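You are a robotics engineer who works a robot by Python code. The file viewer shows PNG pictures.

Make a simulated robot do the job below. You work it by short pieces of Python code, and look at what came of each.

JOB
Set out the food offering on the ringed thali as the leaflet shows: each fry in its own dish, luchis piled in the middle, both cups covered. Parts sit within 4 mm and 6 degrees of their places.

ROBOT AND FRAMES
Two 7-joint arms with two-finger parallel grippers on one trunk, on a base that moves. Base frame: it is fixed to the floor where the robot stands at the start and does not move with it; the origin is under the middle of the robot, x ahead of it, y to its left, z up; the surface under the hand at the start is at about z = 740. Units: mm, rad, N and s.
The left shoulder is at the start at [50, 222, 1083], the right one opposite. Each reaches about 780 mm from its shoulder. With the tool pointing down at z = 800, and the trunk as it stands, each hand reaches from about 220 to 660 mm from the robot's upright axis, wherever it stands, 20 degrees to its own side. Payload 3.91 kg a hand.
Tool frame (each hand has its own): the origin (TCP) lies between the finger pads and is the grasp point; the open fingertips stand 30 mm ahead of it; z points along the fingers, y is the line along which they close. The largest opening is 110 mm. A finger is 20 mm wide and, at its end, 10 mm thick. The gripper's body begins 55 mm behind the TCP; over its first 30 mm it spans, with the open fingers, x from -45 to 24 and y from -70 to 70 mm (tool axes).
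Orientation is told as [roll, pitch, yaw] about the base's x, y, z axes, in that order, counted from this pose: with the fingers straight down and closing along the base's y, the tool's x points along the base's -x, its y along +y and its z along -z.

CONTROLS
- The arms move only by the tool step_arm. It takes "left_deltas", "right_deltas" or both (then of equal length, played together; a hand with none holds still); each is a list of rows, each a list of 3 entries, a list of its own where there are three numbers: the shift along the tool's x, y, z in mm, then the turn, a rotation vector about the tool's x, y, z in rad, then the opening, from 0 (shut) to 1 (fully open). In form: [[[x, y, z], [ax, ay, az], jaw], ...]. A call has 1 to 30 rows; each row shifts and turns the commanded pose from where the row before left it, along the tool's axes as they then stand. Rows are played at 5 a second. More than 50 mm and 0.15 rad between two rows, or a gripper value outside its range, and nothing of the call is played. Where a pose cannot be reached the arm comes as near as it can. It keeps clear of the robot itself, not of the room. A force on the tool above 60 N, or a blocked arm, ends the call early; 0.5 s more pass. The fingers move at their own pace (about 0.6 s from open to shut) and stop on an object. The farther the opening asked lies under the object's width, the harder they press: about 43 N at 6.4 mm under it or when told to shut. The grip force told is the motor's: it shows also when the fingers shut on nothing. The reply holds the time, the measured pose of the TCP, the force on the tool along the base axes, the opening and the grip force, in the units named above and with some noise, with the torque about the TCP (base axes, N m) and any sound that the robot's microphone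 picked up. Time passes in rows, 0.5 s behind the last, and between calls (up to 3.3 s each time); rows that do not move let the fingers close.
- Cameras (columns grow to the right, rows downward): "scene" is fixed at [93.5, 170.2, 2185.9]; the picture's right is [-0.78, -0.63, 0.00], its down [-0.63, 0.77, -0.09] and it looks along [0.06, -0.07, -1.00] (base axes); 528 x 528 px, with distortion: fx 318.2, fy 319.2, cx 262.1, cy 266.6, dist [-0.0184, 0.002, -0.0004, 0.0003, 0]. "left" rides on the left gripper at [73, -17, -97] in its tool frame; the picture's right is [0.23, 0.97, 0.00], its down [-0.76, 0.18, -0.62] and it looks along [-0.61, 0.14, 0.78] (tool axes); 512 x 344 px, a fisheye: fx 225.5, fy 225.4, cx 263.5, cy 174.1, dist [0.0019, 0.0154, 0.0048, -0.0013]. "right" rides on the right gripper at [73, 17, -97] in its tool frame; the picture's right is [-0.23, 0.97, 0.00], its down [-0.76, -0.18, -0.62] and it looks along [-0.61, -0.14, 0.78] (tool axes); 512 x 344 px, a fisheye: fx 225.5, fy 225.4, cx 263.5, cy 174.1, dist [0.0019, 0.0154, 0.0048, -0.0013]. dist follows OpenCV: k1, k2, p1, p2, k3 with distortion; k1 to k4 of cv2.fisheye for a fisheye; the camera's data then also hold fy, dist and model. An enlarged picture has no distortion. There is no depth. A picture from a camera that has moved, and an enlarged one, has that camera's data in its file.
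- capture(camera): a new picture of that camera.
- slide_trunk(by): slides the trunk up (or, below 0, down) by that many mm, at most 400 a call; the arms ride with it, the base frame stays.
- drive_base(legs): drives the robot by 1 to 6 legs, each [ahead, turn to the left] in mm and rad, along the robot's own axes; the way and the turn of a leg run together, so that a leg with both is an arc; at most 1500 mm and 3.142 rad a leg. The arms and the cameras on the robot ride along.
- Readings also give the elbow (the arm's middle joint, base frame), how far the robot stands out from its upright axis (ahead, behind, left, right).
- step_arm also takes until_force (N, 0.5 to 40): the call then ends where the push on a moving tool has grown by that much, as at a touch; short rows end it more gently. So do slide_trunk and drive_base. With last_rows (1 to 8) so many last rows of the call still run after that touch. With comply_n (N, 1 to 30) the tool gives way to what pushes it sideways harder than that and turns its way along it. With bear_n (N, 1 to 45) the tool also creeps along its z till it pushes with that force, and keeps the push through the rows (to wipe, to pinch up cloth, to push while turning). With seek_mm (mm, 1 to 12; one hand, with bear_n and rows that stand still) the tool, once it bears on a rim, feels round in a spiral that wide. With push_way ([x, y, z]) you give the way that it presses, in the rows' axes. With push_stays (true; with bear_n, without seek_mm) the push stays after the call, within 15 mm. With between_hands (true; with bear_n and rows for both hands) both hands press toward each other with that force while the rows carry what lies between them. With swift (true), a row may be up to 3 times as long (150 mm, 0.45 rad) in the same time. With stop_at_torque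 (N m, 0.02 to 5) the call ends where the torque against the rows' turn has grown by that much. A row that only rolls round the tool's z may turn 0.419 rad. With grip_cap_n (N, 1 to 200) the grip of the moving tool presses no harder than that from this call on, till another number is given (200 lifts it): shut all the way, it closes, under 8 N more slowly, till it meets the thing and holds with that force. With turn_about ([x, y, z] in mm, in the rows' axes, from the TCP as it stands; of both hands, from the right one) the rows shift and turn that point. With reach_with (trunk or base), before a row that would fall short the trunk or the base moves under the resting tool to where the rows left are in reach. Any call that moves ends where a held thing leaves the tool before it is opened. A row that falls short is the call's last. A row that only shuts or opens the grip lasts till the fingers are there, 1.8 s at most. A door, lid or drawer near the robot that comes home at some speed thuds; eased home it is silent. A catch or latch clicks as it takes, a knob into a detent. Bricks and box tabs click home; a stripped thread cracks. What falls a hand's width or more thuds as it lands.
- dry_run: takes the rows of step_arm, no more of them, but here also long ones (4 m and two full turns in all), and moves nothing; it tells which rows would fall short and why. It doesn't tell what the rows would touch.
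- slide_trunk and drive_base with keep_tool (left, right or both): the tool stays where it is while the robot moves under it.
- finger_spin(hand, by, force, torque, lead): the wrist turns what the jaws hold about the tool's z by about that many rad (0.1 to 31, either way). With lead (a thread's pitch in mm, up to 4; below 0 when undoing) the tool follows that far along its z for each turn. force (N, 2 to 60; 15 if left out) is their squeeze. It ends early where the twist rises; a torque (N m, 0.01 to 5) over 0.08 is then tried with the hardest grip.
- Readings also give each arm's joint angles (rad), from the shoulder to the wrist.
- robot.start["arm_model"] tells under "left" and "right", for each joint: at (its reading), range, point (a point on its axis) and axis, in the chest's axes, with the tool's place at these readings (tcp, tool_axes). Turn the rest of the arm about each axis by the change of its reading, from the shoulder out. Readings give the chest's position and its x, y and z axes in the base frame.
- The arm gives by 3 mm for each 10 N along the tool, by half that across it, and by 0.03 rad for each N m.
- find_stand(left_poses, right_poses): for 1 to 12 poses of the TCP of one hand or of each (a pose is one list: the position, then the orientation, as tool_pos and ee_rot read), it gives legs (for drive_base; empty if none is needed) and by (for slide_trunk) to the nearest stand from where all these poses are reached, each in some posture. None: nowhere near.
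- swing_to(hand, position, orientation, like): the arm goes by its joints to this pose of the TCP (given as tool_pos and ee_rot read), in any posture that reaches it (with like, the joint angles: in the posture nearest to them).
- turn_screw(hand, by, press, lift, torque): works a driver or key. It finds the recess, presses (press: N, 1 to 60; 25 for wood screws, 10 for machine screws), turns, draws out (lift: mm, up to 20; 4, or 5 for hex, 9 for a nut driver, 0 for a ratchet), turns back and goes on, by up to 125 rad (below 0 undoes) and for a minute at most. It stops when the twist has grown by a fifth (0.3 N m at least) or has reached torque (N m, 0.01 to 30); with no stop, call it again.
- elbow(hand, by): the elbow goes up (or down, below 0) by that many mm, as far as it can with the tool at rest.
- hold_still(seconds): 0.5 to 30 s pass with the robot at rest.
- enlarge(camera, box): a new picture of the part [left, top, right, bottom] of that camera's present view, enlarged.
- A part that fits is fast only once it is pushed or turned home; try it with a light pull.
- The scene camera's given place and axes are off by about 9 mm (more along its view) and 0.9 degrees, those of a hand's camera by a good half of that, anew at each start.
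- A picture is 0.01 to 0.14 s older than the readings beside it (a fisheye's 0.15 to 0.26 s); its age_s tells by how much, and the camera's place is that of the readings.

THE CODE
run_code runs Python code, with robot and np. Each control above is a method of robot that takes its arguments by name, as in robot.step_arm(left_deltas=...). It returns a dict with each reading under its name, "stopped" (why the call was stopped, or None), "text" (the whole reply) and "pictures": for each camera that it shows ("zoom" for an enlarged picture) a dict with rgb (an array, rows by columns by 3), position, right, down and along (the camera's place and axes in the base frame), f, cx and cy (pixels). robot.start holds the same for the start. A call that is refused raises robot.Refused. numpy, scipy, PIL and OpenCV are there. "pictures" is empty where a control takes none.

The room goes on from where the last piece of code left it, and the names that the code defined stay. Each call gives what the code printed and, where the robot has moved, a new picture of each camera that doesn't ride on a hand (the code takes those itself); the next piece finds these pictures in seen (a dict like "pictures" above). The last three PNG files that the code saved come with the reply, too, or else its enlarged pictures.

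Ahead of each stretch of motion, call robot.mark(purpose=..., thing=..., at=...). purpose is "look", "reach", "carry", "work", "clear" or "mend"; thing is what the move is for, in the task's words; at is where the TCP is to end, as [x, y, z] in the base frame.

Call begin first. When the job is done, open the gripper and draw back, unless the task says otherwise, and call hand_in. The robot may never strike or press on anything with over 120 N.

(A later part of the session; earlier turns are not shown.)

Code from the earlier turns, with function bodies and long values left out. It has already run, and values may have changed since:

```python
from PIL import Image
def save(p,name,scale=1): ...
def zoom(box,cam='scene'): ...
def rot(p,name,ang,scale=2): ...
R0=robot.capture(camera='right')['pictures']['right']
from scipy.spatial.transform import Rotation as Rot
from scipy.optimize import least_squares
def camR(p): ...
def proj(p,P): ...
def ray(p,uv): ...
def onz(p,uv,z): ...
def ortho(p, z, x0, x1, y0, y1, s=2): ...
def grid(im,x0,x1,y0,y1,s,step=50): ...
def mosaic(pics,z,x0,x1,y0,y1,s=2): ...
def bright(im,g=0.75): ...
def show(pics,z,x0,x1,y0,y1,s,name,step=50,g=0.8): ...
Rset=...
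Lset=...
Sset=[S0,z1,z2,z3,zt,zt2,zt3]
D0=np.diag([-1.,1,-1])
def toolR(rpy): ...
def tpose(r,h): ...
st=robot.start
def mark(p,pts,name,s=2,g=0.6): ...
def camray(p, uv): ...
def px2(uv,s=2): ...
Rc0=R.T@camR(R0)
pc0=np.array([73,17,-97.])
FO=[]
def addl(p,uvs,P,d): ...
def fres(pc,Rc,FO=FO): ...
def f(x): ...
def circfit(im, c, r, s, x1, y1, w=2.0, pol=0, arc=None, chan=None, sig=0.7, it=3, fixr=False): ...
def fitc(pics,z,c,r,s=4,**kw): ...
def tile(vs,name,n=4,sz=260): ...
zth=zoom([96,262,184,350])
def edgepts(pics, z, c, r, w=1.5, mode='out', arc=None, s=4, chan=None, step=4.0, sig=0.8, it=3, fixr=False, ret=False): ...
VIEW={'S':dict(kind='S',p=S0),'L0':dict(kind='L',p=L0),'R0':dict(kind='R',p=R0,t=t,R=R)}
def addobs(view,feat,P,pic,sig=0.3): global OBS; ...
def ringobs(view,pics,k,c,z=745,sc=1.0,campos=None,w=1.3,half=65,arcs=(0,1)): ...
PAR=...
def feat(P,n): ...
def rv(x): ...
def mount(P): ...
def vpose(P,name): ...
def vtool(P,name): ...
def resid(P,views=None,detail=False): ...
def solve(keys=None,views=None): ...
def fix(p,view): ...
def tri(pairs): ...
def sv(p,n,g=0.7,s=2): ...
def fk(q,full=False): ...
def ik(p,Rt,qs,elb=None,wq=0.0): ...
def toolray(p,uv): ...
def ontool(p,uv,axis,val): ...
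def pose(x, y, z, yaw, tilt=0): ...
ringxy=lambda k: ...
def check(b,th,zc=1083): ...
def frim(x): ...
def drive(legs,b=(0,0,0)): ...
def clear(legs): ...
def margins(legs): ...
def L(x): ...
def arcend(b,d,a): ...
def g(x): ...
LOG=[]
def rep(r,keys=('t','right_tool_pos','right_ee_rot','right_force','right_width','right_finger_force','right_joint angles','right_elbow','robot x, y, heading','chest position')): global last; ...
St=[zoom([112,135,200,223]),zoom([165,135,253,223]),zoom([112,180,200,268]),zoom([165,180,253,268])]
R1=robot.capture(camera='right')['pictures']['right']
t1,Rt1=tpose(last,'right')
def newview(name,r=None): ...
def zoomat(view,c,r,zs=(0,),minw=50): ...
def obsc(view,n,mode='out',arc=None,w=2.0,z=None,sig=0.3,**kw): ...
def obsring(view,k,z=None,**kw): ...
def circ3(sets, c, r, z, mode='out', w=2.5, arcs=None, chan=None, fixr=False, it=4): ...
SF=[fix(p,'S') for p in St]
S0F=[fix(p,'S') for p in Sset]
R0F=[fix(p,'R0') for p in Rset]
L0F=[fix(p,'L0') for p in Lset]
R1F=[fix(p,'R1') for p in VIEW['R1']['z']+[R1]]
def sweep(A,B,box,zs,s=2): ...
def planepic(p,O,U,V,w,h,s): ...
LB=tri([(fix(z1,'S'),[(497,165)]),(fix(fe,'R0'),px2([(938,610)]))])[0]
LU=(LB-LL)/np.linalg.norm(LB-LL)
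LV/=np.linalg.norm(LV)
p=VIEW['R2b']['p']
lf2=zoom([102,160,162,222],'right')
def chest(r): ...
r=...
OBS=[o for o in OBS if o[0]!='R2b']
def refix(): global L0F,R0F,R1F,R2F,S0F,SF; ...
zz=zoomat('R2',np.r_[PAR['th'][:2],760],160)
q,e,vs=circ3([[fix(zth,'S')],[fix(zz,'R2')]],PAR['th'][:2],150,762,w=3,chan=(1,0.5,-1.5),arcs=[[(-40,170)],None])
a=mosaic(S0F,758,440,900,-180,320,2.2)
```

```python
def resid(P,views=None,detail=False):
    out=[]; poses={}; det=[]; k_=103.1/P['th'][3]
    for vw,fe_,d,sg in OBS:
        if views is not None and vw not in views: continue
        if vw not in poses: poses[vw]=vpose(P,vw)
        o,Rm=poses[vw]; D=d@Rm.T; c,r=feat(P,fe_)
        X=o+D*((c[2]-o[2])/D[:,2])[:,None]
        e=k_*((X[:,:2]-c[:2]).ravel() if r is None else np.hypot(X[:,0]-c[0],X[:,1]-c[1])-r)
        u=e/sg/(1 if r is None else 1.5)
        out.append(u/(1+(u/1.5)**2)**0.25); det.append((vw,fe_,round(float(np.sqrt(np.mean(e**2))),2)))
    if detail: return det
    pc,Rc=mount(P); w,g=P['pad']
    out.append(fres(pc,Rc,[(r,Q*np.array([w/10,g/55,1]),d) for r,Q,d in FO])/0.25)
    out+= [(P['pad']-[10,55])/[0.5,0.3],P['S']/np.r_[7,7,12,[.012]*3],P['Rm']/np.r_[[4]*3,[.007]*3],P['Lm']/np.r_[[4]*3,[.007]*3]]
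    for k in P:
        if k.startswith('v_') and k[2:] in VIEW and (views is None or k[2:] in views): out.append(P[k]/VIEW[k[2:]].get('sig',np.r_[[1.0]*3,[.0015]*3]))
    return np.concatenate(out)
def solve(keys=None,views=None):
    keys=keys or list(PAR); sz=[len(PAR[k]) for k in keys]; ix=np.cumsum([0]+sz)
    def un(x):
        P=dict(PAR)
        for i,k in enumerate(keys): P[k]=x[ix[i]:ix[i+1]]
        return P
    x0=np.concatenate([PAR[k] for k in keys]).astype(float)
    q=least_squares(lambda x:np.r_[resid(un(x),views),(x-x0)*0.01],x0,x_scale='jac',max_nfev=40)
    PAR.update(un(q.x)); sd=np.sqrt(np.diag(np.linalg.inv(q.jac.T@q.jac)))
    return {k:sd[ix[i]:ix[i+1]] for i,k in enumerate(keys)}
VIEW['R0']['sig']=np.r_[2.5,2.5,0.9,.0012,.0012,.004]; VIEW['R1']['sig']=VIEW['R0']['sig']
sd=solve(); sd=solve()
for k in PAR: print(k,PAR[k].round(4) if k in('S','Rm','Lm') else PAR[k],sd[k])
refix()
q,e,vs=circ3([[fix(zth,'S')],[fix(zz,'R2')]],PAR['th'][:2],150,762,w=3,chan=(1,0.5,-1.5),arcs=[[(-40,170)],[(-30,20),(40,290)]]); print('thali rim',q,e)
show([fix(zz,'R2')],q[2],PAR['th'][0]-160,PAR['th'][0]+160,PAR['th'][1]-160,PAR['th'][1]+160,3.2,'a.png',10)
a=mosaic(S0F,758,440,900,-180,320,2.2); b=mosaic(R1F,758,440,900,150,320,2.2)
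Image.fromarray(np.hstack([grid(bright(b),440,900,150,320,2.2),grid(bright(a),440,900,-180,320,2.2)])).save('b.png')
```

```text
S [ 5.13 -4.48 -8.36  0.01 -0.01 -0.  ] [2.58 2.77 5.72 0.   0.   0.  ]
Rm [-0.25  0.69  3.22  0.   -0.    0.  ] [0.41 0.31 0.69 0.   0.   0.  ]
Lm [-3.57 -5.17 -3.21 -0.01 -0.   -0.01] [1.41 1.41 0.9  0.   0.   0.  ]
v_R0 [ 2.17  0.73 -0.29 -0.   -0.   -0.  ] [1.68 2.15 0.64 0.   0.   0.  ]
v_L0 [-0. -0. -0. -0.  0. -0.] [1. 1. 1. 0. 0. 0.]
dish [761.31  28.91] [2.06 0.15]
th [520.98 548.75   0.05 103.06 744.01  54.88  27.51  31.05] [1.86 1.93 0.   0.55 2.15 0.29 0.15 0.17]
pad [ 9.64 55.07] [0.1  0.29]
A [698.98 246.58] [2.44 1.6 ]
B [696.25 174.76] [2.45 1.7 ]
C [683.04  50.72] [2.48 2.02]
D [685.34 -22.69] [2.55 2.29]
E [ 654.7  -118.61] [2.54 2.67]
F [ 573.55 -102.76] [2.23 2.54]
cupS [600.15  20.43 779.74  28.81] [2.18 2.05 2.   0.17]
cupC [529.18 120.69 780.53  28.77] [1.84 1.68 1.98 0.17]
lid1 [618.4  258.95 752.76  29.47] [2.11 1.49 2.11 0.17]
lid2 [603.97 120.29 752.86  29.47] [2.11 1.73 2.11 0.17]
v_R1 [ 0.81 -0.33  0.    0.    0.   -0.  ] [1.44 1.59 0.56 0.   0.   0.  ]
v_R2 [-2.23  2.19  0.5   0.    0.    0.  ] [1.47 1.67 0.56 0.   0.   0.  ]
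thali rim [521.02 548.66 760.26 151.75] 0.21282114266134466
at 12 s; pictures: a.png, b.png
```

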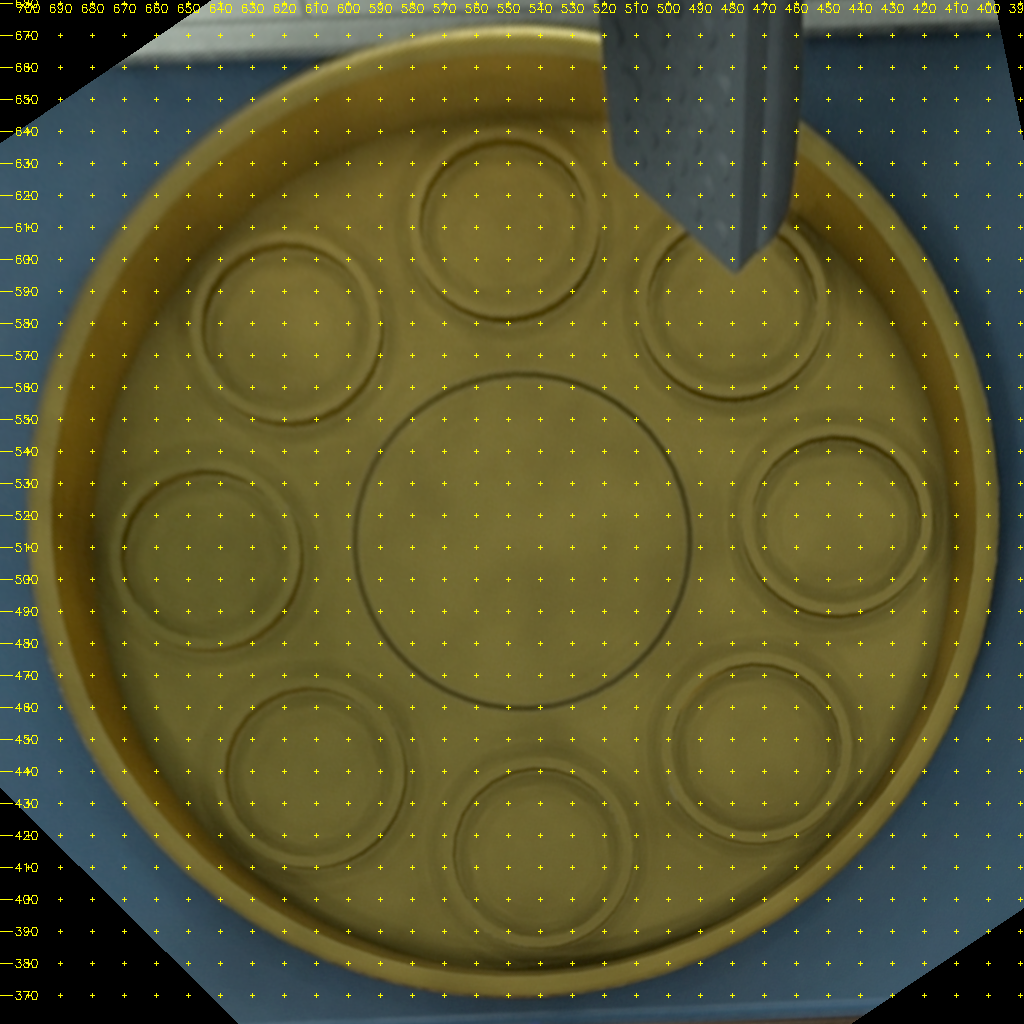

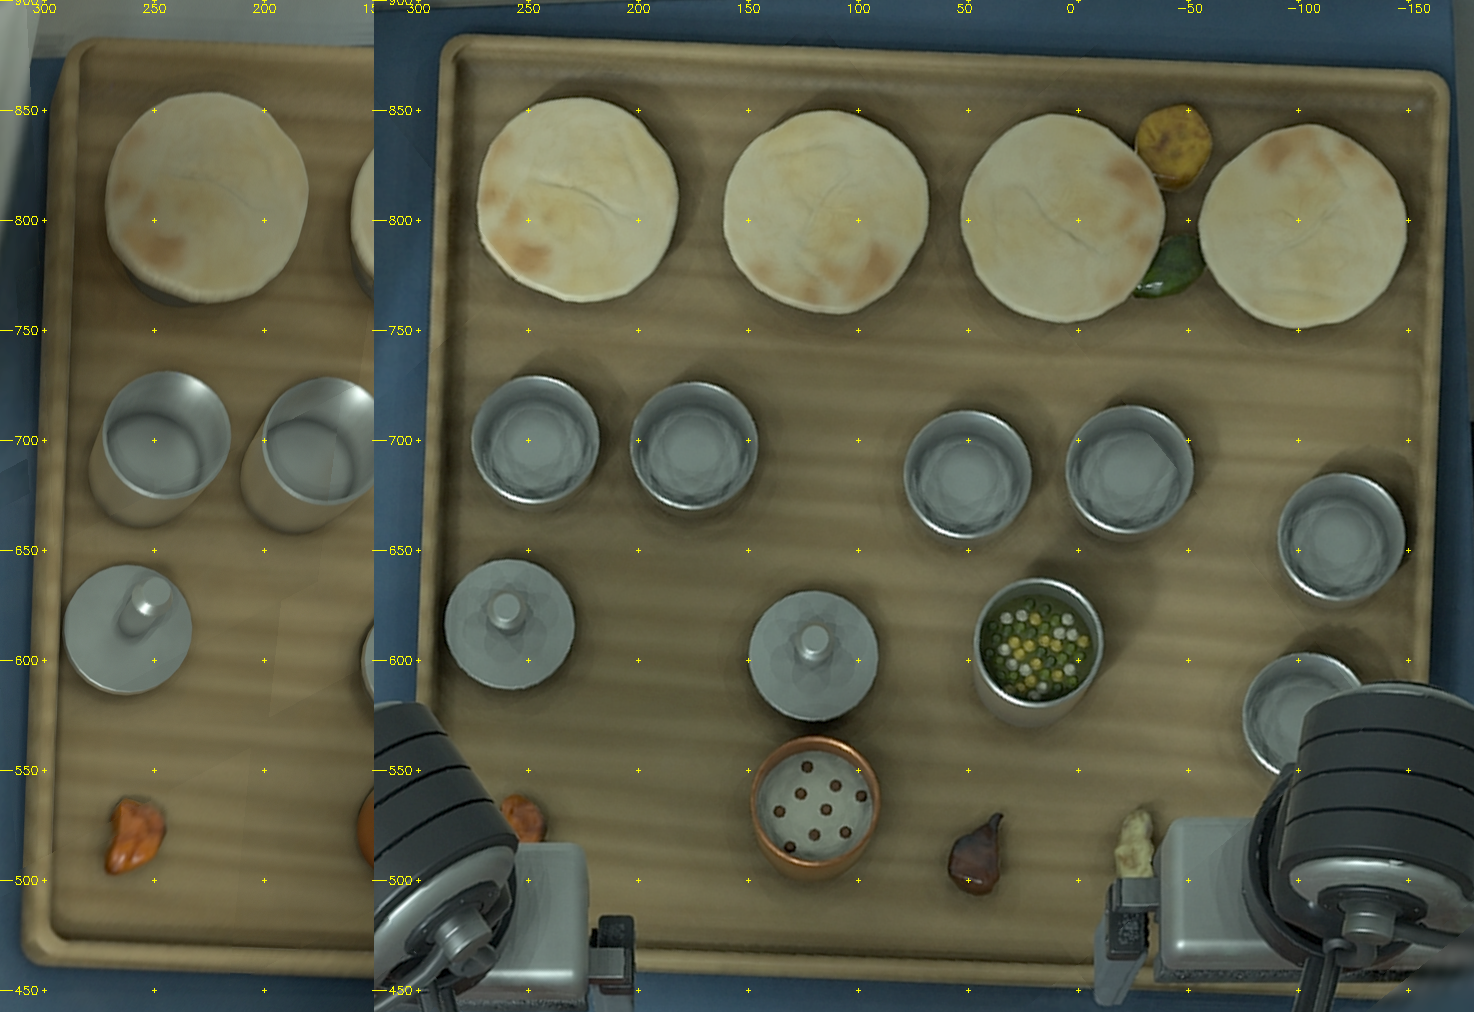

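```python
def Rof(yaw,tilt=0): return rv([0,0,np.radians(yaw)])@rv([0,-np.radians(tilt),0])@D0
# state: commanded pose by dead reckoning
tt,RR=tpose(last,'right'); CMD={'t':VIEW['R2']['t'].copy(),'R':VIEW['R2']['R'].copy(),'yaw':np.degrees(0.82),'tilt':0.,'w':110.}
def plan(wps,v=215,acc=520,rad=35,vend=0,wmax=0.62,start=None):
    # wps: list of (x,y,z,yaw,tilt,width); corners rounded; returns sampled 6-vectors, one per row
    S=start if start is not None else np.r_[CMD['t'],CMD['yaw'],CMD['tilt'],CMD['w']]
    W=[np.array(S,float)]+[np.array(w,float) for w in wps]; pts=[W[0]]
    rads=rad if np.iterable(rad) else [rad]*len(W)
    for i in range(1,len(W)-1):
        l0=np.linalg.norm((W[i]-W[i-1])[:3]); l1=np.linalg.norm((W[i+1]-W[i])[:3]); r_=rads[i-1]
        f0=min(r_/max(l0,1e-6),0.9 if i==1 else 0.5); f1=min(r_/max(l1,1e-6),0.9 if i==len(W)-2 else 0.5)
        a=W[i]+(W[i-1]-W[i])*f0; b=W[i]+(W[i+1]-W[i])*f1
        pts+=list(np.linspace(pts[-1],a,25)[1:])
        pts+=[(1-u)**2*a+2*u*(1-u)*W[i]+u*u*b for u in np.linspace(0,1,21)[1:]]
    pts+=list(np.linspace(pts[-1],W[-1],25)[1:]); pts=np.array(pts)
    d=np.diff(pts,axis=0); ds=np.maximum(np.linalg.norm(d[:,:3],axis=1),np.radians(np.hypot(d[:,3],d[:,4]))*v/wmax)+1e-9
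    s_=np.r_[0,np.cumsum(ds)]; sg=np.linspace(0,s_[-1],400); Pg=np.array([np.interp(sg,s_,pts[:,k]) for k in range(6)]).T
    h=sg[1]; curv=np.r_[0,np.linalg.norm(np.diff(Pg[:,:3],2,axis=0),axis=1)/h**2,0]; curv=np.convolve(curv,np.ones(7)/7,'same')
    vv=np.minimum(v,np.sqrt(1.6*acc/np.maximum(curv,1e-6))); vv[0]=10; vv[-1]=max(vend,8)
    for i in range(1,400): vv[i]=min(vv[i],np.sqrt(vv[i-1]**2+2*acc*h))
    for i in range(398,-1,-1): vv[i]=min(vv[i],np.sqrt(vv[i+1]**2+1.4*acc*h))
    tg=np.r_[0,np.cumsum(h/(0.5*(vv[1:]+vv[:-1])))]; n=max(1,int(np.ceil(tg[-1]/0.2)))
    return np.array([np.interp(np.linspace(0,tg[-1],n+1)[1:],tg,Pg[:,k]) for k in range(6)]).T
def torows(Q):
    t_,R_=CMD['t'],CMD['R']; rows=[]
    for q in Q:
        Rn=Rof(q[3],q[4]); rows.append([(R_.T@(q[:3]-t_)).tolist(),Rot.from_matrix(R_.T@Rn).as_rotvec().tolist(),float(np.clip(q[5]/110,0,1))]); t_,R_=q[:3],Rn
    return rows
def box(x0,x1,y0,y1,z0,z1,n=(3,2,4)):
    return np.array(np.meshgrid(np.linspace(x0,x1,n[0]),np.linspace(y0,y1,n[1]),np.linspace(z0,z1,n[2]))).reshape(3,-1).T
def cyl(r,z0,z1,n=3,c=(0,0)): return np.array([[c[0]+r*np.cos(a),c[1]+r*np.sin(a),z] for a in np.arange(0,6.28,0.3927) for z in np.linspace(z0,z1,n)])
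BODY=np.vstack([box(-45,24,-70,70,-85,-55,(4,8,3)),box(-45,24,-52,52,-101,-85,(4,6,2)),cyl(33,-150,-101,6),cyl(48,-230,-155,6),box(55,95,0,36,-122,-80,(3,3,3)),box(30,70,5,20,-150,-110,(3,2,3))])
def gpts(w):
    h=w/2; F_=np.vstack([box(-10,10,h,h+10,3,30,(5,2,5)),box(-10,10,h,h+14.5,-55,3,(3,2,7))]); return np.vstack([F_,F_*[1,-1,1]])
WORLD={}
def setworld():
    for n in 'ABCDEF': WORLD[n]=(*PAR[n][:2],29,761.5)
    for n in ('cupS','cupC'): WORLD[n]=(*PAR[n][:2],29,781)
    for n in ('lid1','lid2'): WORLD[n]=(*PAR[n][:2],29.5,753); WORLD[n+'k']=(*PAR[n][:2],8.5,774)
    for n,c in zip(('lu1','lu2','lu3','lu4'),((809.5,227.5),(803.5,114.5),(801,7),(797.5,-102))): WORLD[n]=(*c,47,763)
    WORLD.update(white=(511,-101,17,755),beige=(513,-27,22,757),purple=(513,46,19,757),orange=(521,255,18,758),yellow=(835,-43,19,756),green=(780,-42,18,756))
setworld()
TRAY=np.array([[877,283],[859,-160],[457,-147],[475,297.]])
def dists(P,skip=()):
    o={}
    def dd(h,vz): return np.min(np.where((h<0)&(vz<0),np.maximum(h,vz),np.hypot(np.maximum(h,0),np.maximum(vz,0))))
    for n,(x,y,r,z) in WORLD.items():
        if n not in skip: o[n]=dd(np.hypot(P[:,0]-x,P[:,1]-y)-r,P[:,2]-z)
    rr=np.hypot(*(P[:,:2]-PAR['th'][:2]).T); o['thrim']=dd(np.maximum(140+np.clip((P[:,2]-744)/16,0,1)*4.5-rr,rr-152),P[:,2]-760.5)
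    ins=np.min([(P[:,:2]-TRAY[i])@(lambda e:np.array([e[1],-e[0]])/np.hypot(*e))(TRAY[(i+1)%4]-TRAY[i]) for i in range(4)],axis=0)
    o['trayrim']=dd(np.maximum(ins,-ins-10),P[:,2]-758)
    o['rail']=np.min(np.hypot(P[:,0]-(870-0.046*(P[:,1]+164)),P[:,2]-924))-9
    o['wall']=np.min(930-0.046*(P[:,1]+141)-P[:,0])
    D=P-LB; a=D@LU; b=D@LV; nn=np.cross(LU,LV); nn*=-np.sign(nn[0]); c=D@nn
    o['leaflet']=np.min(np.linalg.norm(np.c_[np.maximum(a,0),np.maximum(np.maximum(-b,b-300),0),np.maximum(c,0)],axis=1))
    o['floor']=P[:,2].min()-744
    return o
def clearance(Q,held=None,skip=(),lim=12):
    S=np.r_[CMD['t'],CMD['yaw'],CMD['tilt'],CMD['w']]; Qs=np.vstack([S,Q]); best={}
    for i in range(len(Qs)-1):
        for u in (0.34,0.67,1):
            q=Qs[i]+(Qs[i+1]-Qs[i])*u; G=np.vstack([gpts(q[5]),BODY]+([held] if held is not None else []))
            for k,d in dists(q[:3]+G@Rof(q[3],q[4]).T,skip).items():
                if d<best.get(k,(1e9,))[0]: best[k]=(round(float(d),1),i)
    return {k:v for k,v in best.items() if v[0]<lim or (k in('rail','leaflet') and v[0]<40)}
def dry(Q):
    r=robot.dry_run(right_deltas=torows(Q)); return r['text']
def go(Q,**kw):
    Q=np.atleast_2d(Q); assert len(Q)<=30
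    r=robot.step_arm(right_deltas=torows(Q),**kw); q=Q[-1]; tt,RR=tpose(r,'right')
    CMD.update(t=q[:3].copy(),R=Rof(q[3],q[4]),yaw=q[3],tilt=q[4],w=q[5])
    rep(r,('t','right_tool_pos','right_ee_rot','right_force','right_width','right_finger_force','right_joint angles','chest position'))
    print('   meas-cmd',(tt-CMD['t']).round(1),np.degrees(Rot.from_matrix(RR@CMD['R'].T).as_rotvec()).round(2))
    ex=[l for l in r['text'].splitlines() if l.split(':')[0] not in r and not l.startswith('stops so far')]
    if ex: print('   ',ex)
    return r
A_=PAR['A']
Q=plan([(A_[0]-25,A_[1]+20,880,-55,0,74),(A_[0],A_[1],815,-62,0,74)],rad=60)
print(len(Q),Q.round(0)); print(clearance(Q)); print(dry(Q))
```

```text
18 [[ 403.  522. 1000.   45.    0.  109.]
 [ 418.  508.  994.   39.    0.  107.]
 [ 437.  490.  985.   32.    0.  105.]
 [ 456.  472.  977.   25.    0.  102.]
 [ 475.  453.  968.   18.    0.  100.]
 [ 495.  435.  959.   11.    0.   97.]
 [ 514.  417.  951.    4.    0.   95.]
 [ 533.  399.  942.   -3.    0.   92.]
 [ 552.  381.  934.  -10.    0.   90.]
 [ 572.  363.  925.  -17.    0.   87.]
 [ 591.  345.  917.  -24.    0.   85.]
 [ 610.  327.  908.  -31.    0.   82.]
 [ 629.  309.  900.  -39.    0.   80.]
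 [ 649.  290.  889.  -46.    0.   77.]
 [ 669.  272.  871.  -53.    0.   75.]
 [ 687.  256.  843.  -59.    0.   74.]
 [ 696.  249.  823.  -61.    0.   74.]
 [ 699.  247.  815.  -62.    0.   74.]]
{}
every row is in reach
at 12 s; pictures: scene
```

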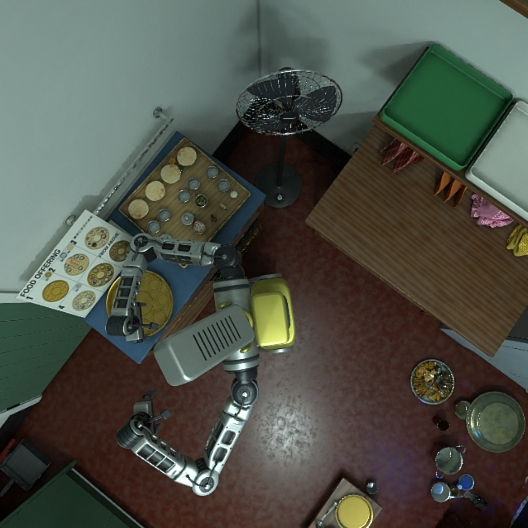

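```python
robot.mark(purpose='reach',thing='dish 1',at=[699,247,781])
r=go(Q)
newview('R3'); sv(VIEW['R3']['p'],'a.png')
vs=[obsc('R3',n,w=5,it=5) for n in ('A','B')]
tile(vs,'b.png',2,400)
```

```text
stopped: None | t=16.0 tool_pos=[698.6, 245.6, 814.2] ee_rot=[0.001, -0.001, -1.082] force=[-0.8, -0.4, 1.1] width=74.3 finger_force=0.0 joint angles=[1.258, 1.382, -1.466, 1.632, -1.644, 1.374, -0.986] chest position=[89.2, 266.9, 1083.1]
   meas-cmd [-0.4 -1.  -0.8] [-0.02 -0.08  0.01]
R3 A off [ 0.87 -1.48 -0.1 ] 74
R3 B off [ 0.58 -1.04 -0.4 ] 83
at 16 s; pictures: scene, a.png, b.png
```

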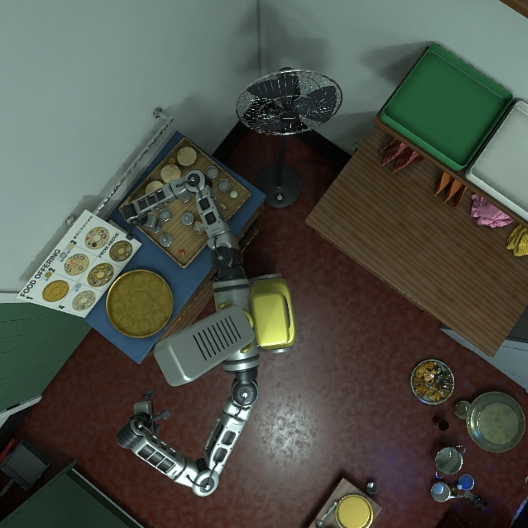

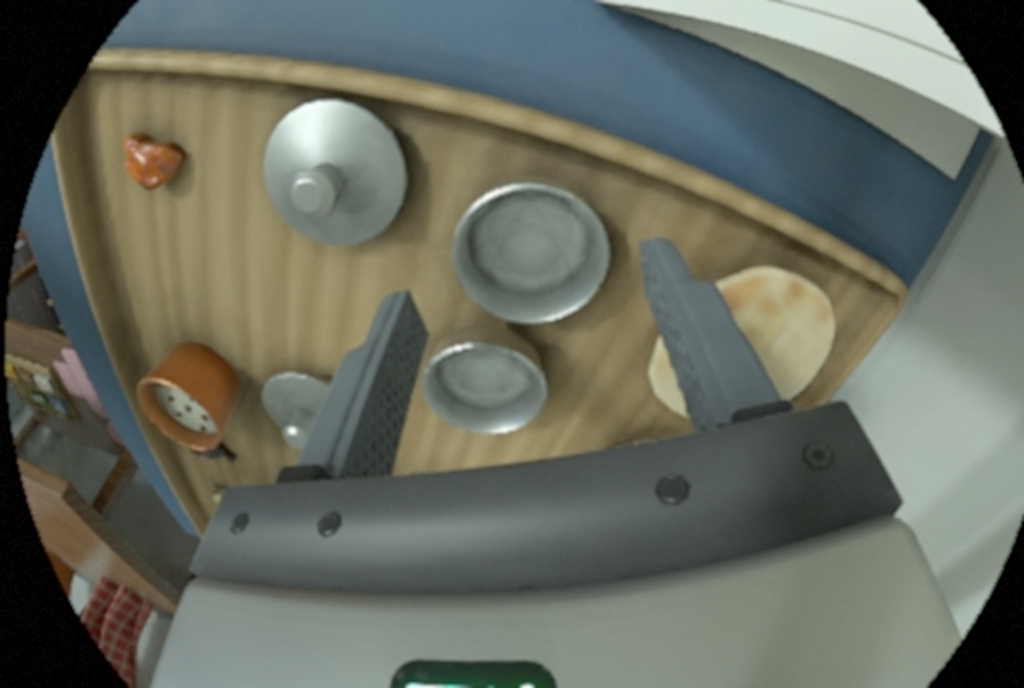

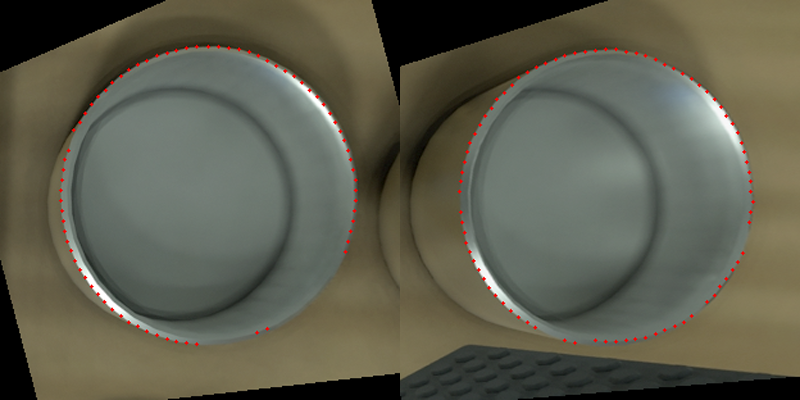

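```python
ST=(-0.6,0.3,1.0)
vs=[obsc('R3',n,w=2.5,chan=ST) for n in ('A','B','lid1')]
vs.append(obsc('R3','cupC',w=2.5,mode='any'))
zA,zB=VIEW['R3']['z'][2:4]
zo=zoomat('R3',(521,255,750),28); zlu=zoomat('R3',(809,227,757),55)
sd=solve(); refix()
for k in PAR: print(k,PAR[k].round(4) if k in('S','Rm','Lm') else PAR[k],sd[k])
print([d for d in resid(PAR,detail=True) if d[0]=='R3'])
ZB=fix(zB,'R3'); az=np.degrees(np.arctan2(*(ZB['position'][:2]-PAR['B'])[::-1]))
q,P,v=edgepts([ZB],743.9,PAR['B'],26,w=2,mode='out',arc=[(az-60,az+60)],it=1); vs.append(v); print('foot r',np.median(np.linalg.norm(P[:,:2]-PAR['B'],axis=1)),q)
q,e,v2=circ3([[fix(zA,'R3')],S0F],PAR['A'],24.5,746,mode='valley',w=2); print('inner floor',q,e); vs+=v2
tile(vs,'a.png',4,280); sv(zB,'b.png'); sv(zoomat('R3',np.r_[PAR['lid1'][:2],760],36),'c.png')
```

```text
R3 A off [ 0.74 -1.57 -0.04] 90
R3 B off [ 0.34 -1.11 -0.27] 90
R3 lid1 off [ 1.   -1.08 -0.26] 89
R3 cupC off [ 2.71  2.   -1.69] 68
S [ 3.38 -4.79 -6.37  0.01 -0.02 -0.  ] [2.44 2.56 3.54 0.   0.   0.  ]
Rm [-0.15  1.02  3.28  0.01 -0.    0.01] [0.4  0.28 0.66 0.   0.   0.  ]
Lm [-3.92 -5.82 -3.13 -0.01 -0.   -0.01] [1.13 1.06 0.87 0.   0.   0.  ]
v_R0 [ 0.88 -0.36 -0.35 -0.   -0.   -0.  ] [1.35 1.36 0.6  0.   0.   0.  ]
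v_L0 [-0.  0. -0.  0.  0. -0.] [1. 1. 1. 0. 0. 0.]
dish [760.8   28.98] [1.18 0.09]
th [522.28 548.03   0.05 103.28 743.35  55.    27.56  31.14] [1.06 1.08 0.   0.31 1.23 0.17 0.09 0.1 ]
pad [ 9.65 55.12] [0.1  0.28]
A [699.62 244.63] [0.86 0.86]
B [696.61 172.63] [0.86 0.94]
C [682.91  48.42] [0.94 1.16]
D [684.99 -25.14] [1.02 1.32]
E [ 653.99 -121.16] [1.14 1.54]
F [ 572.69 -104.97] [1.1  1.47]
cupS [599.74  18.37 779.21  28.87] [0.96 1.18 1.2  0.11]
cupC [529.08 119.05 779.68  28.59] [0.84 0.98 1.14 0.11]
lid1 [618.8  257.38 752.26  29.53] [0.79 0.81 1.19 0.1 ]
lid2 [603.98 118.39 752.19  29.54] [0.83 0.99 1.21 0.11]
v_R1 [ 1.34 -0.88 -0.21  0.    0.   -0.  ] [1.12 1.03 0.51 0.   0.   0.  ]
v_R2 [-1.53  1.82  0.35  0.    0.    0.  ] [1.19 1.11 0.52 0.   0.   0.  ]
v_R3 [ 0.06  0.3   0.41 -0.    0.    0.  ] [0.82 0.78 0.63 0.   0.   0.  ]
[('R3', 'A', 0.23), ('R3', 'B', 0.17), ('R3', 'lid1', 0.13), ('R3', 'cupC', 0.84)]
foot r 26.099999999999994 [696.75 171.61  27.    30.  ]
inner floor [699.56 245.22 747.93  24.6 ] 0.2542705751714691
at 16 s; pictures: a.png, b.png, c.png
```

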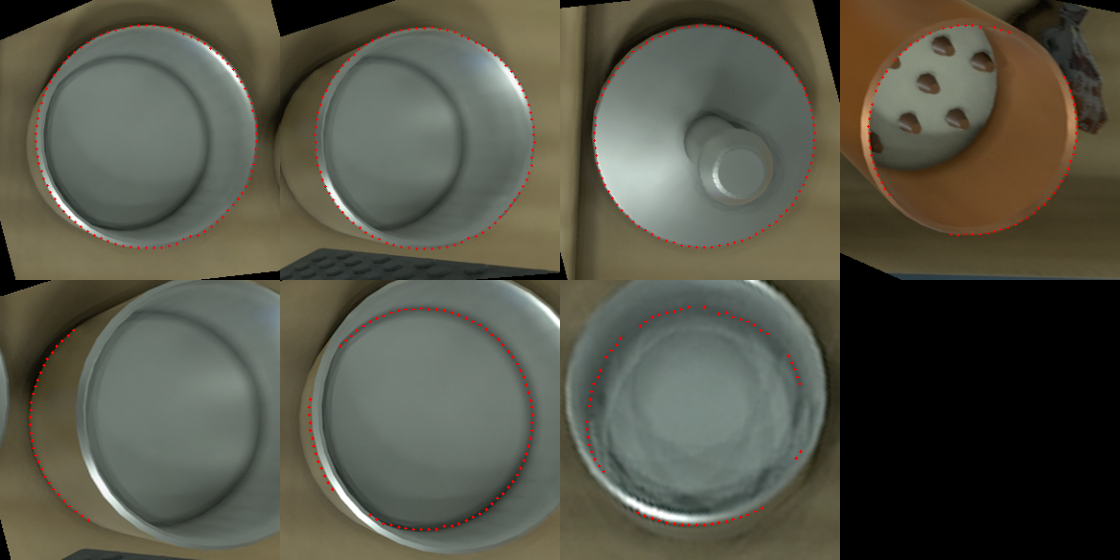

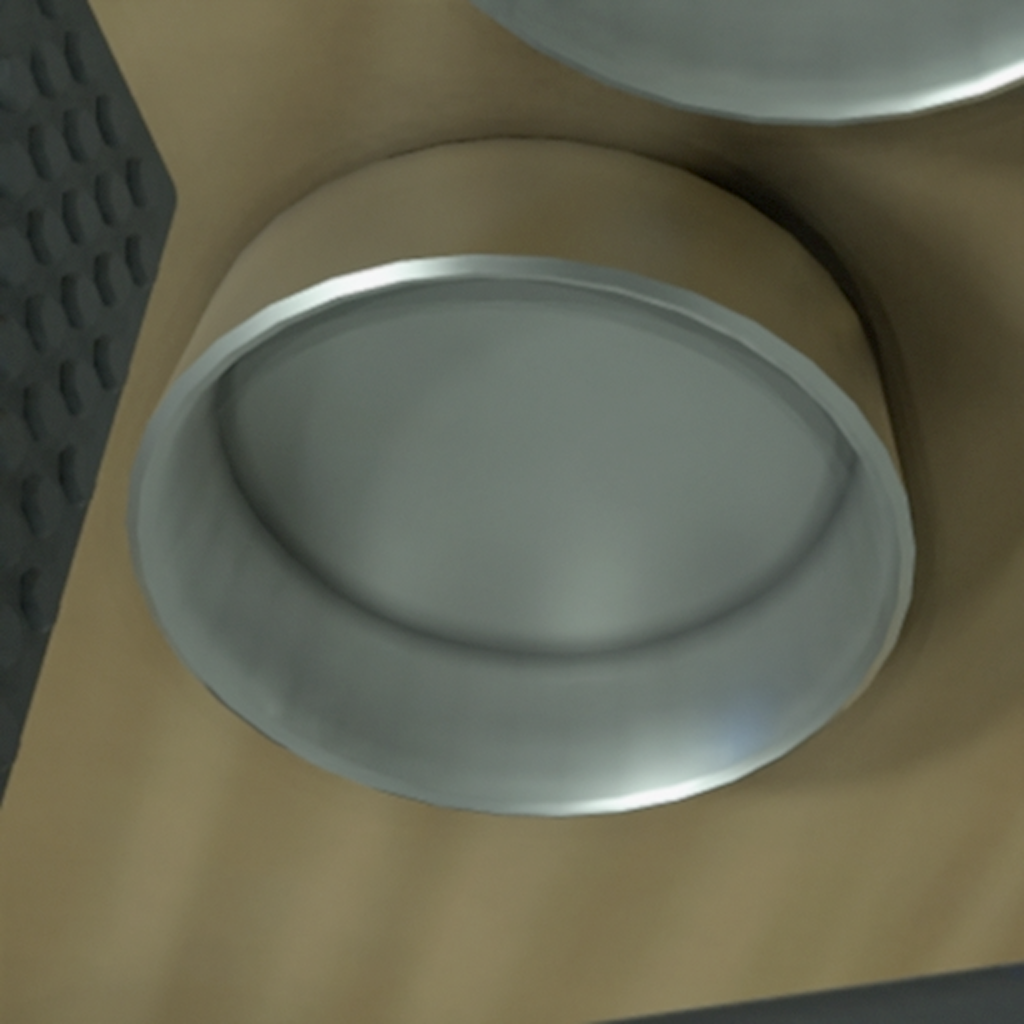

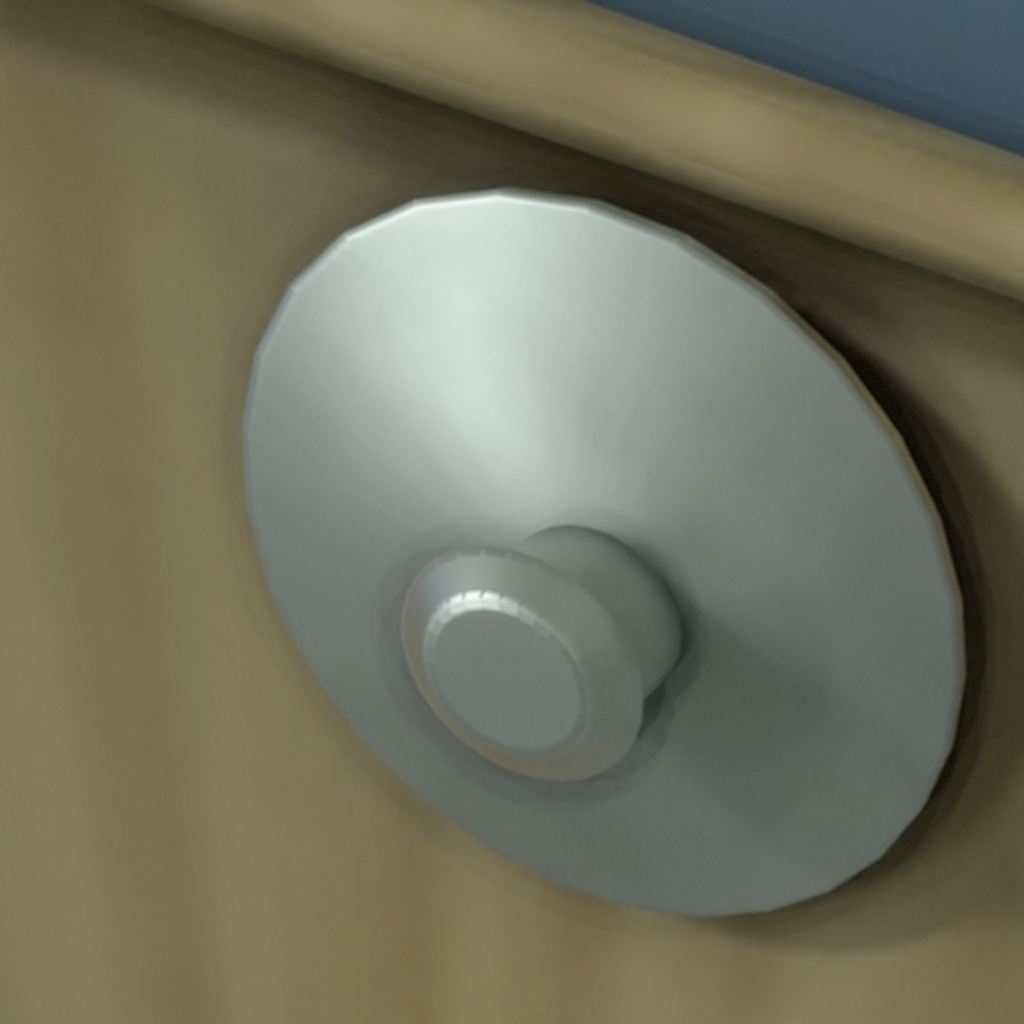

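```python
OBS=[o for o in OBS if not(o[0]=='R3' and o[1]=='cupC')]; sd=solve(); refix(); setworld()
def setoff(view):
    global OFF
    a,b=vtool(PAR,view); OFF=a-CMD['t']; print('OFF',OFF.round(2),np.degrees(Rot.from_matrix(b@CMD['R'].T).as_rotvec()).round(2))
setoff('R3')
def W(x,y,z,yaw,tilt,w): return (x-OFF[0],y-OFF[1],z-OFF[2],yaw,tilt,w)
def hold(Q,w,n=1): 
    q=Q[-1].copy(); q[5]=w; return np.vstack([Q]+[q]*n)
Q=plan([W(*PAR['A'],781,-62,0,74)],v=110); print(clearance(Q)); Q=hold(hold(Q,74),0)
r=go(Q,grip_cap_n=15)
newview('R4'); sv(VIEW['R4']['p'],'a.png')
```

```text
OFF [-0.54 -0.45  0.45] [-0.11 -0.14  0.02]
{'A': (7.3, 2), 'trayrim': (11.3, 1), 'floor': (6.6, 2)}
stopped: None | t=18.7 tool_pos=[699.0, 244.9, 780.9] ee_rot=[0.0, -0.001, -1.082] force=[0.3, 0.1, 0.3] width=55.7 finger_force=11.8 joint angles=[1.244, 1.353, -1.555, 1.587, -1.649, 1.271, -0.995] chest position=[88.3, 266.8, 1084.3]
   meas-cmd [-1.2 -0.5  0.3] [-0.05 -0.03  0.01]
at 19 s; pictures: scene, a.png
```

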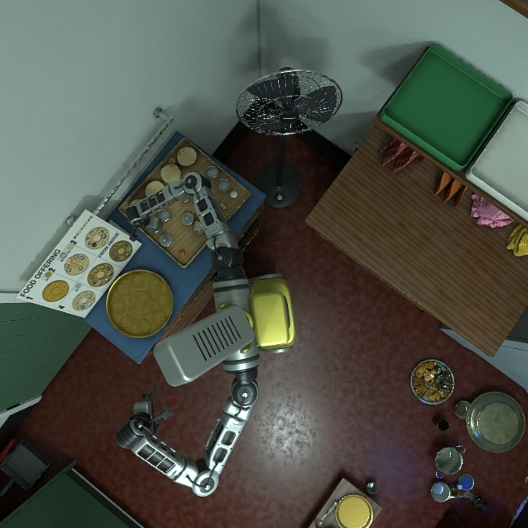

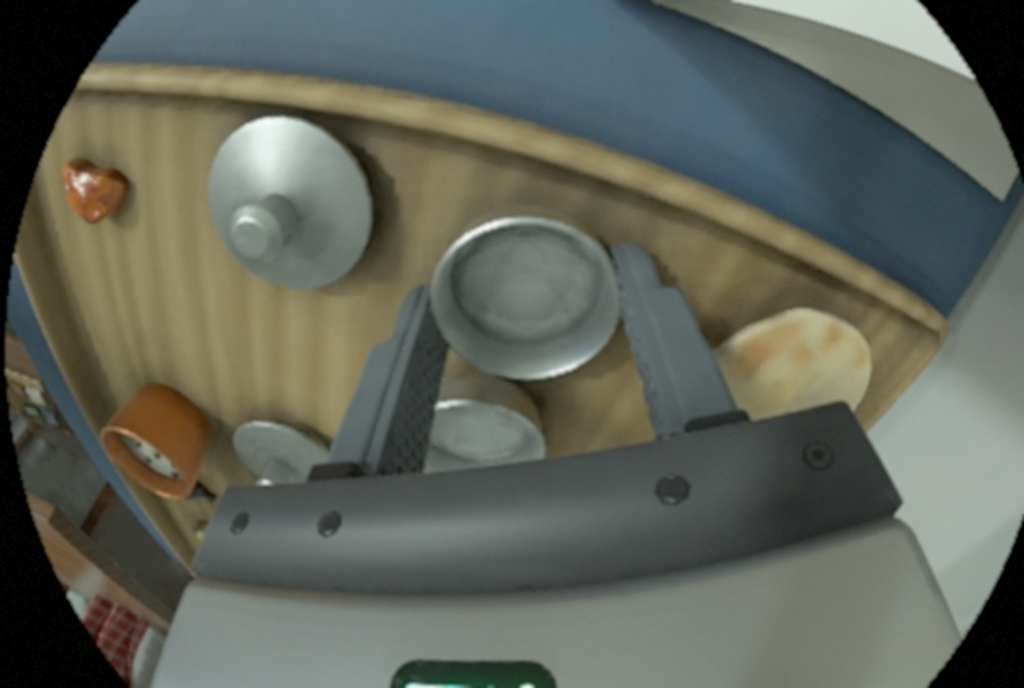

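```python
def toolpic(p):
    pc,Rc=mount(PAR); q=dict(p); q['position']=D0@pc; q['right'],q['down'],q['along']=(D0@Rc).T; return q
def heldzoom(c,r,zs=(0,)):
    p=toolpic(R0); a=np.arange(0,6.28,0.4)
    uv=np.vstack([proj(p,np.c_[c[0]+r*np.cos(a),c[1]+r*np.sin(a),np.full(len(a),c[2]+dz)]) for dz in zs])
    return zoom([int(b) for b in np.r_[uv.min(0),uv.max(0)+1]],'right')
def heldcircle(r=28.98,z=-20.,chan=ST,mode='out',w=2.5,c=(0,0),arc=None):
    zp=heldzoom((c[0],c[1],z),r+8); tp=toolpic(zp)
    q,P,v=edgepts([tp],z,c,r,w=w,mode=mode,chan=chan,s=6,arc=arc,it=4)
    o=tp['position']; D=P-o
    def f(x,free):
        n=np.array([x[3]*free,x[4]*free,1]); X=o+D*(((x[:3]-o)@n)/(D@n))[:,None]
        return np.r_[np.linalg.norm(X-x[:3],axis=1)-r,x[3:]*0.01]
    a=least_squares(f,[q[0],q[1],z,0,0],args=(0,),loss='soft_l1',f_scale=0.2); b=least_squares(f,a.x,args=(1,),loss='soft_l1',f_scale=0.2)
    print('held level',a.x[:3].round(2),'rms',np.std(a.fun).round(2),'| free',b.x[:3].round(2),'tilt',np.degrees(b.x[3:]).round(1),'rms',np.std(b.fun).round(2),len(P))
    return a.x[:3],b.x,v,zp
h,hb,v,zp=heldcircle(); vs=[v]
vs.append(obsc('R4','lid1',w=2,chan=ST)); sd=solve(['v_R4'],['R4']); setoff('R4')
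tile(vs,'a.png',2,500)
DISH=lambda h:np.vstack([cyl(29,-h[2],-h[2],1,(-h[0],h[1])),cyl(26,-h[2]+17.5,-h[2]+17.5,1,(-h[0],h[1]))])
def tcp_for(xy,h,yaw): return np.asarray(xy)[:2]-rv([0,0,np.radians(yaw)])[:2,:2]@h[:2]
del WORLD['A']
yw=20; tg=tcp_for(ringxy(1),h,yw); c0=CMD['t']
Q=plan([(c0[0]-3,c0[1]+2,838,-62,0,0),W(tg[0],tg[1]-3,842,yw,0,0),W(*tg,793,yw,0,0)],rad=40)
print(len(Q),clearance(Q,DISH(h))); print(dry(Q))
```

```text
held level [ -0.28  -0.39 -19.73] rms 0.19 | free [ -0.29  -0.41 -19.72] tilt [-0.  -0.2] rms 0.19 80
R4 lid1 off [-1.85 -1.62  0.15] 88
OFF [ 0.55  0.09 -0.16] [-0.07 -0.05 -0.01]
16 {'leaflet': (23.2, 4), 'floor': (3.4, 0)}
every row is in reach
at 19 s; pictures: scene, a.png
```

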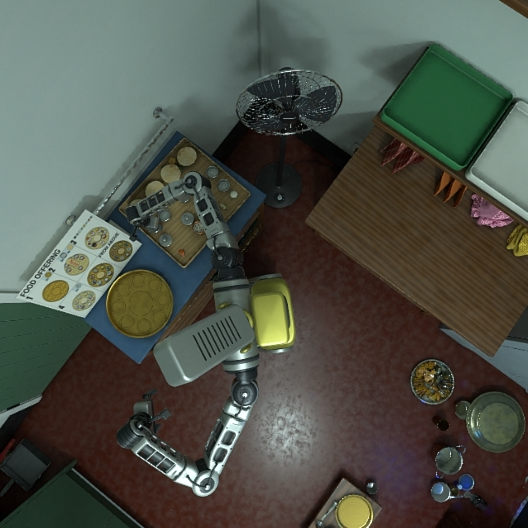

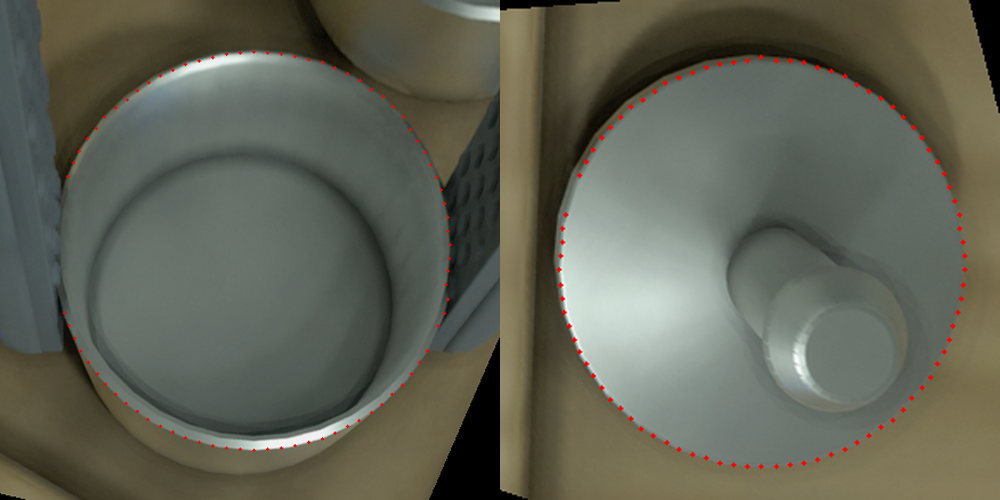

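```python
def newview(name,r=None):
    r=r or last
    p=robot.capture(camera='right')['pictures']['right']
    tt,RR=tpose(r,'right'); R2=camR(p)@Rc0.T
    RR=rv(0.5*Rot.from_matrix(R2@RR.T).as_rotvec())@RR
    t2=np.asarray(p['position'])-RR@pc0; tm=(tt+t2)/2
    if np.linalg.norm(tm-CMD['t'])<3: tm=0.5*tm+0.5*CMD['t']
    VIEW[name]=dict(kind='R',p=p,t=tm,R=RR,sig=np.r_[[0.7]*3,[.0012]*3],z=[],w=r['right_width'],cmd=CMD['t'].copy()); PAR['v_'+name]=np.zeros(6)
    return p
OFF=np.zeros(3)
Q=plan([(c0[0]-6,c0[1]+2,838,-62,0,0),(640,345,844,-38,0,0),W(tg[0],tg[1]-3,842,yw,0,0),W(*tg,793,yw,0,0)],rad=[40,60,40])
print(len(Q),clearance(Q,DISH(h)))
robot.mark(purpose='carry',thing='dish 1 to the far-left ring',at=[float(tg[0]),float(tg[1]),781])
r=go(Q)
newview('R5'); sv(VIEW['R5']['p'],'a.png')
h,hb,v,zp=heldcircle(); vs=[v]
tile(vs,'b.png',1,500)
```

```text
16 {'floor': (3.4, 0)}
stopped: None | t=22.3 tool_pos=[591.9, 624.3, 793.4] ee_rot=[0.0, -0.001, 0.35] force=[0.5, 0.0, -0.6] width=55.7 finger_force=12.7 joint angles=[1.389, 0.119, -1.553, 0.597, -1.67, 1.419, -2.189] chest position=[88.7, 267.0, 1080.9]
   meas-cmd [ 0.6 -1.1  0.4] [ 0.02 -0.05  0.05]
held level [ -0.36  -0.28 -19.48] rms 0.18 | free [ -0.37  -0.39 -19.52] tilt [-0.2 -0.8] rms 0.14 80
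at 22 s; pictures: scene, a.png, b.png
```

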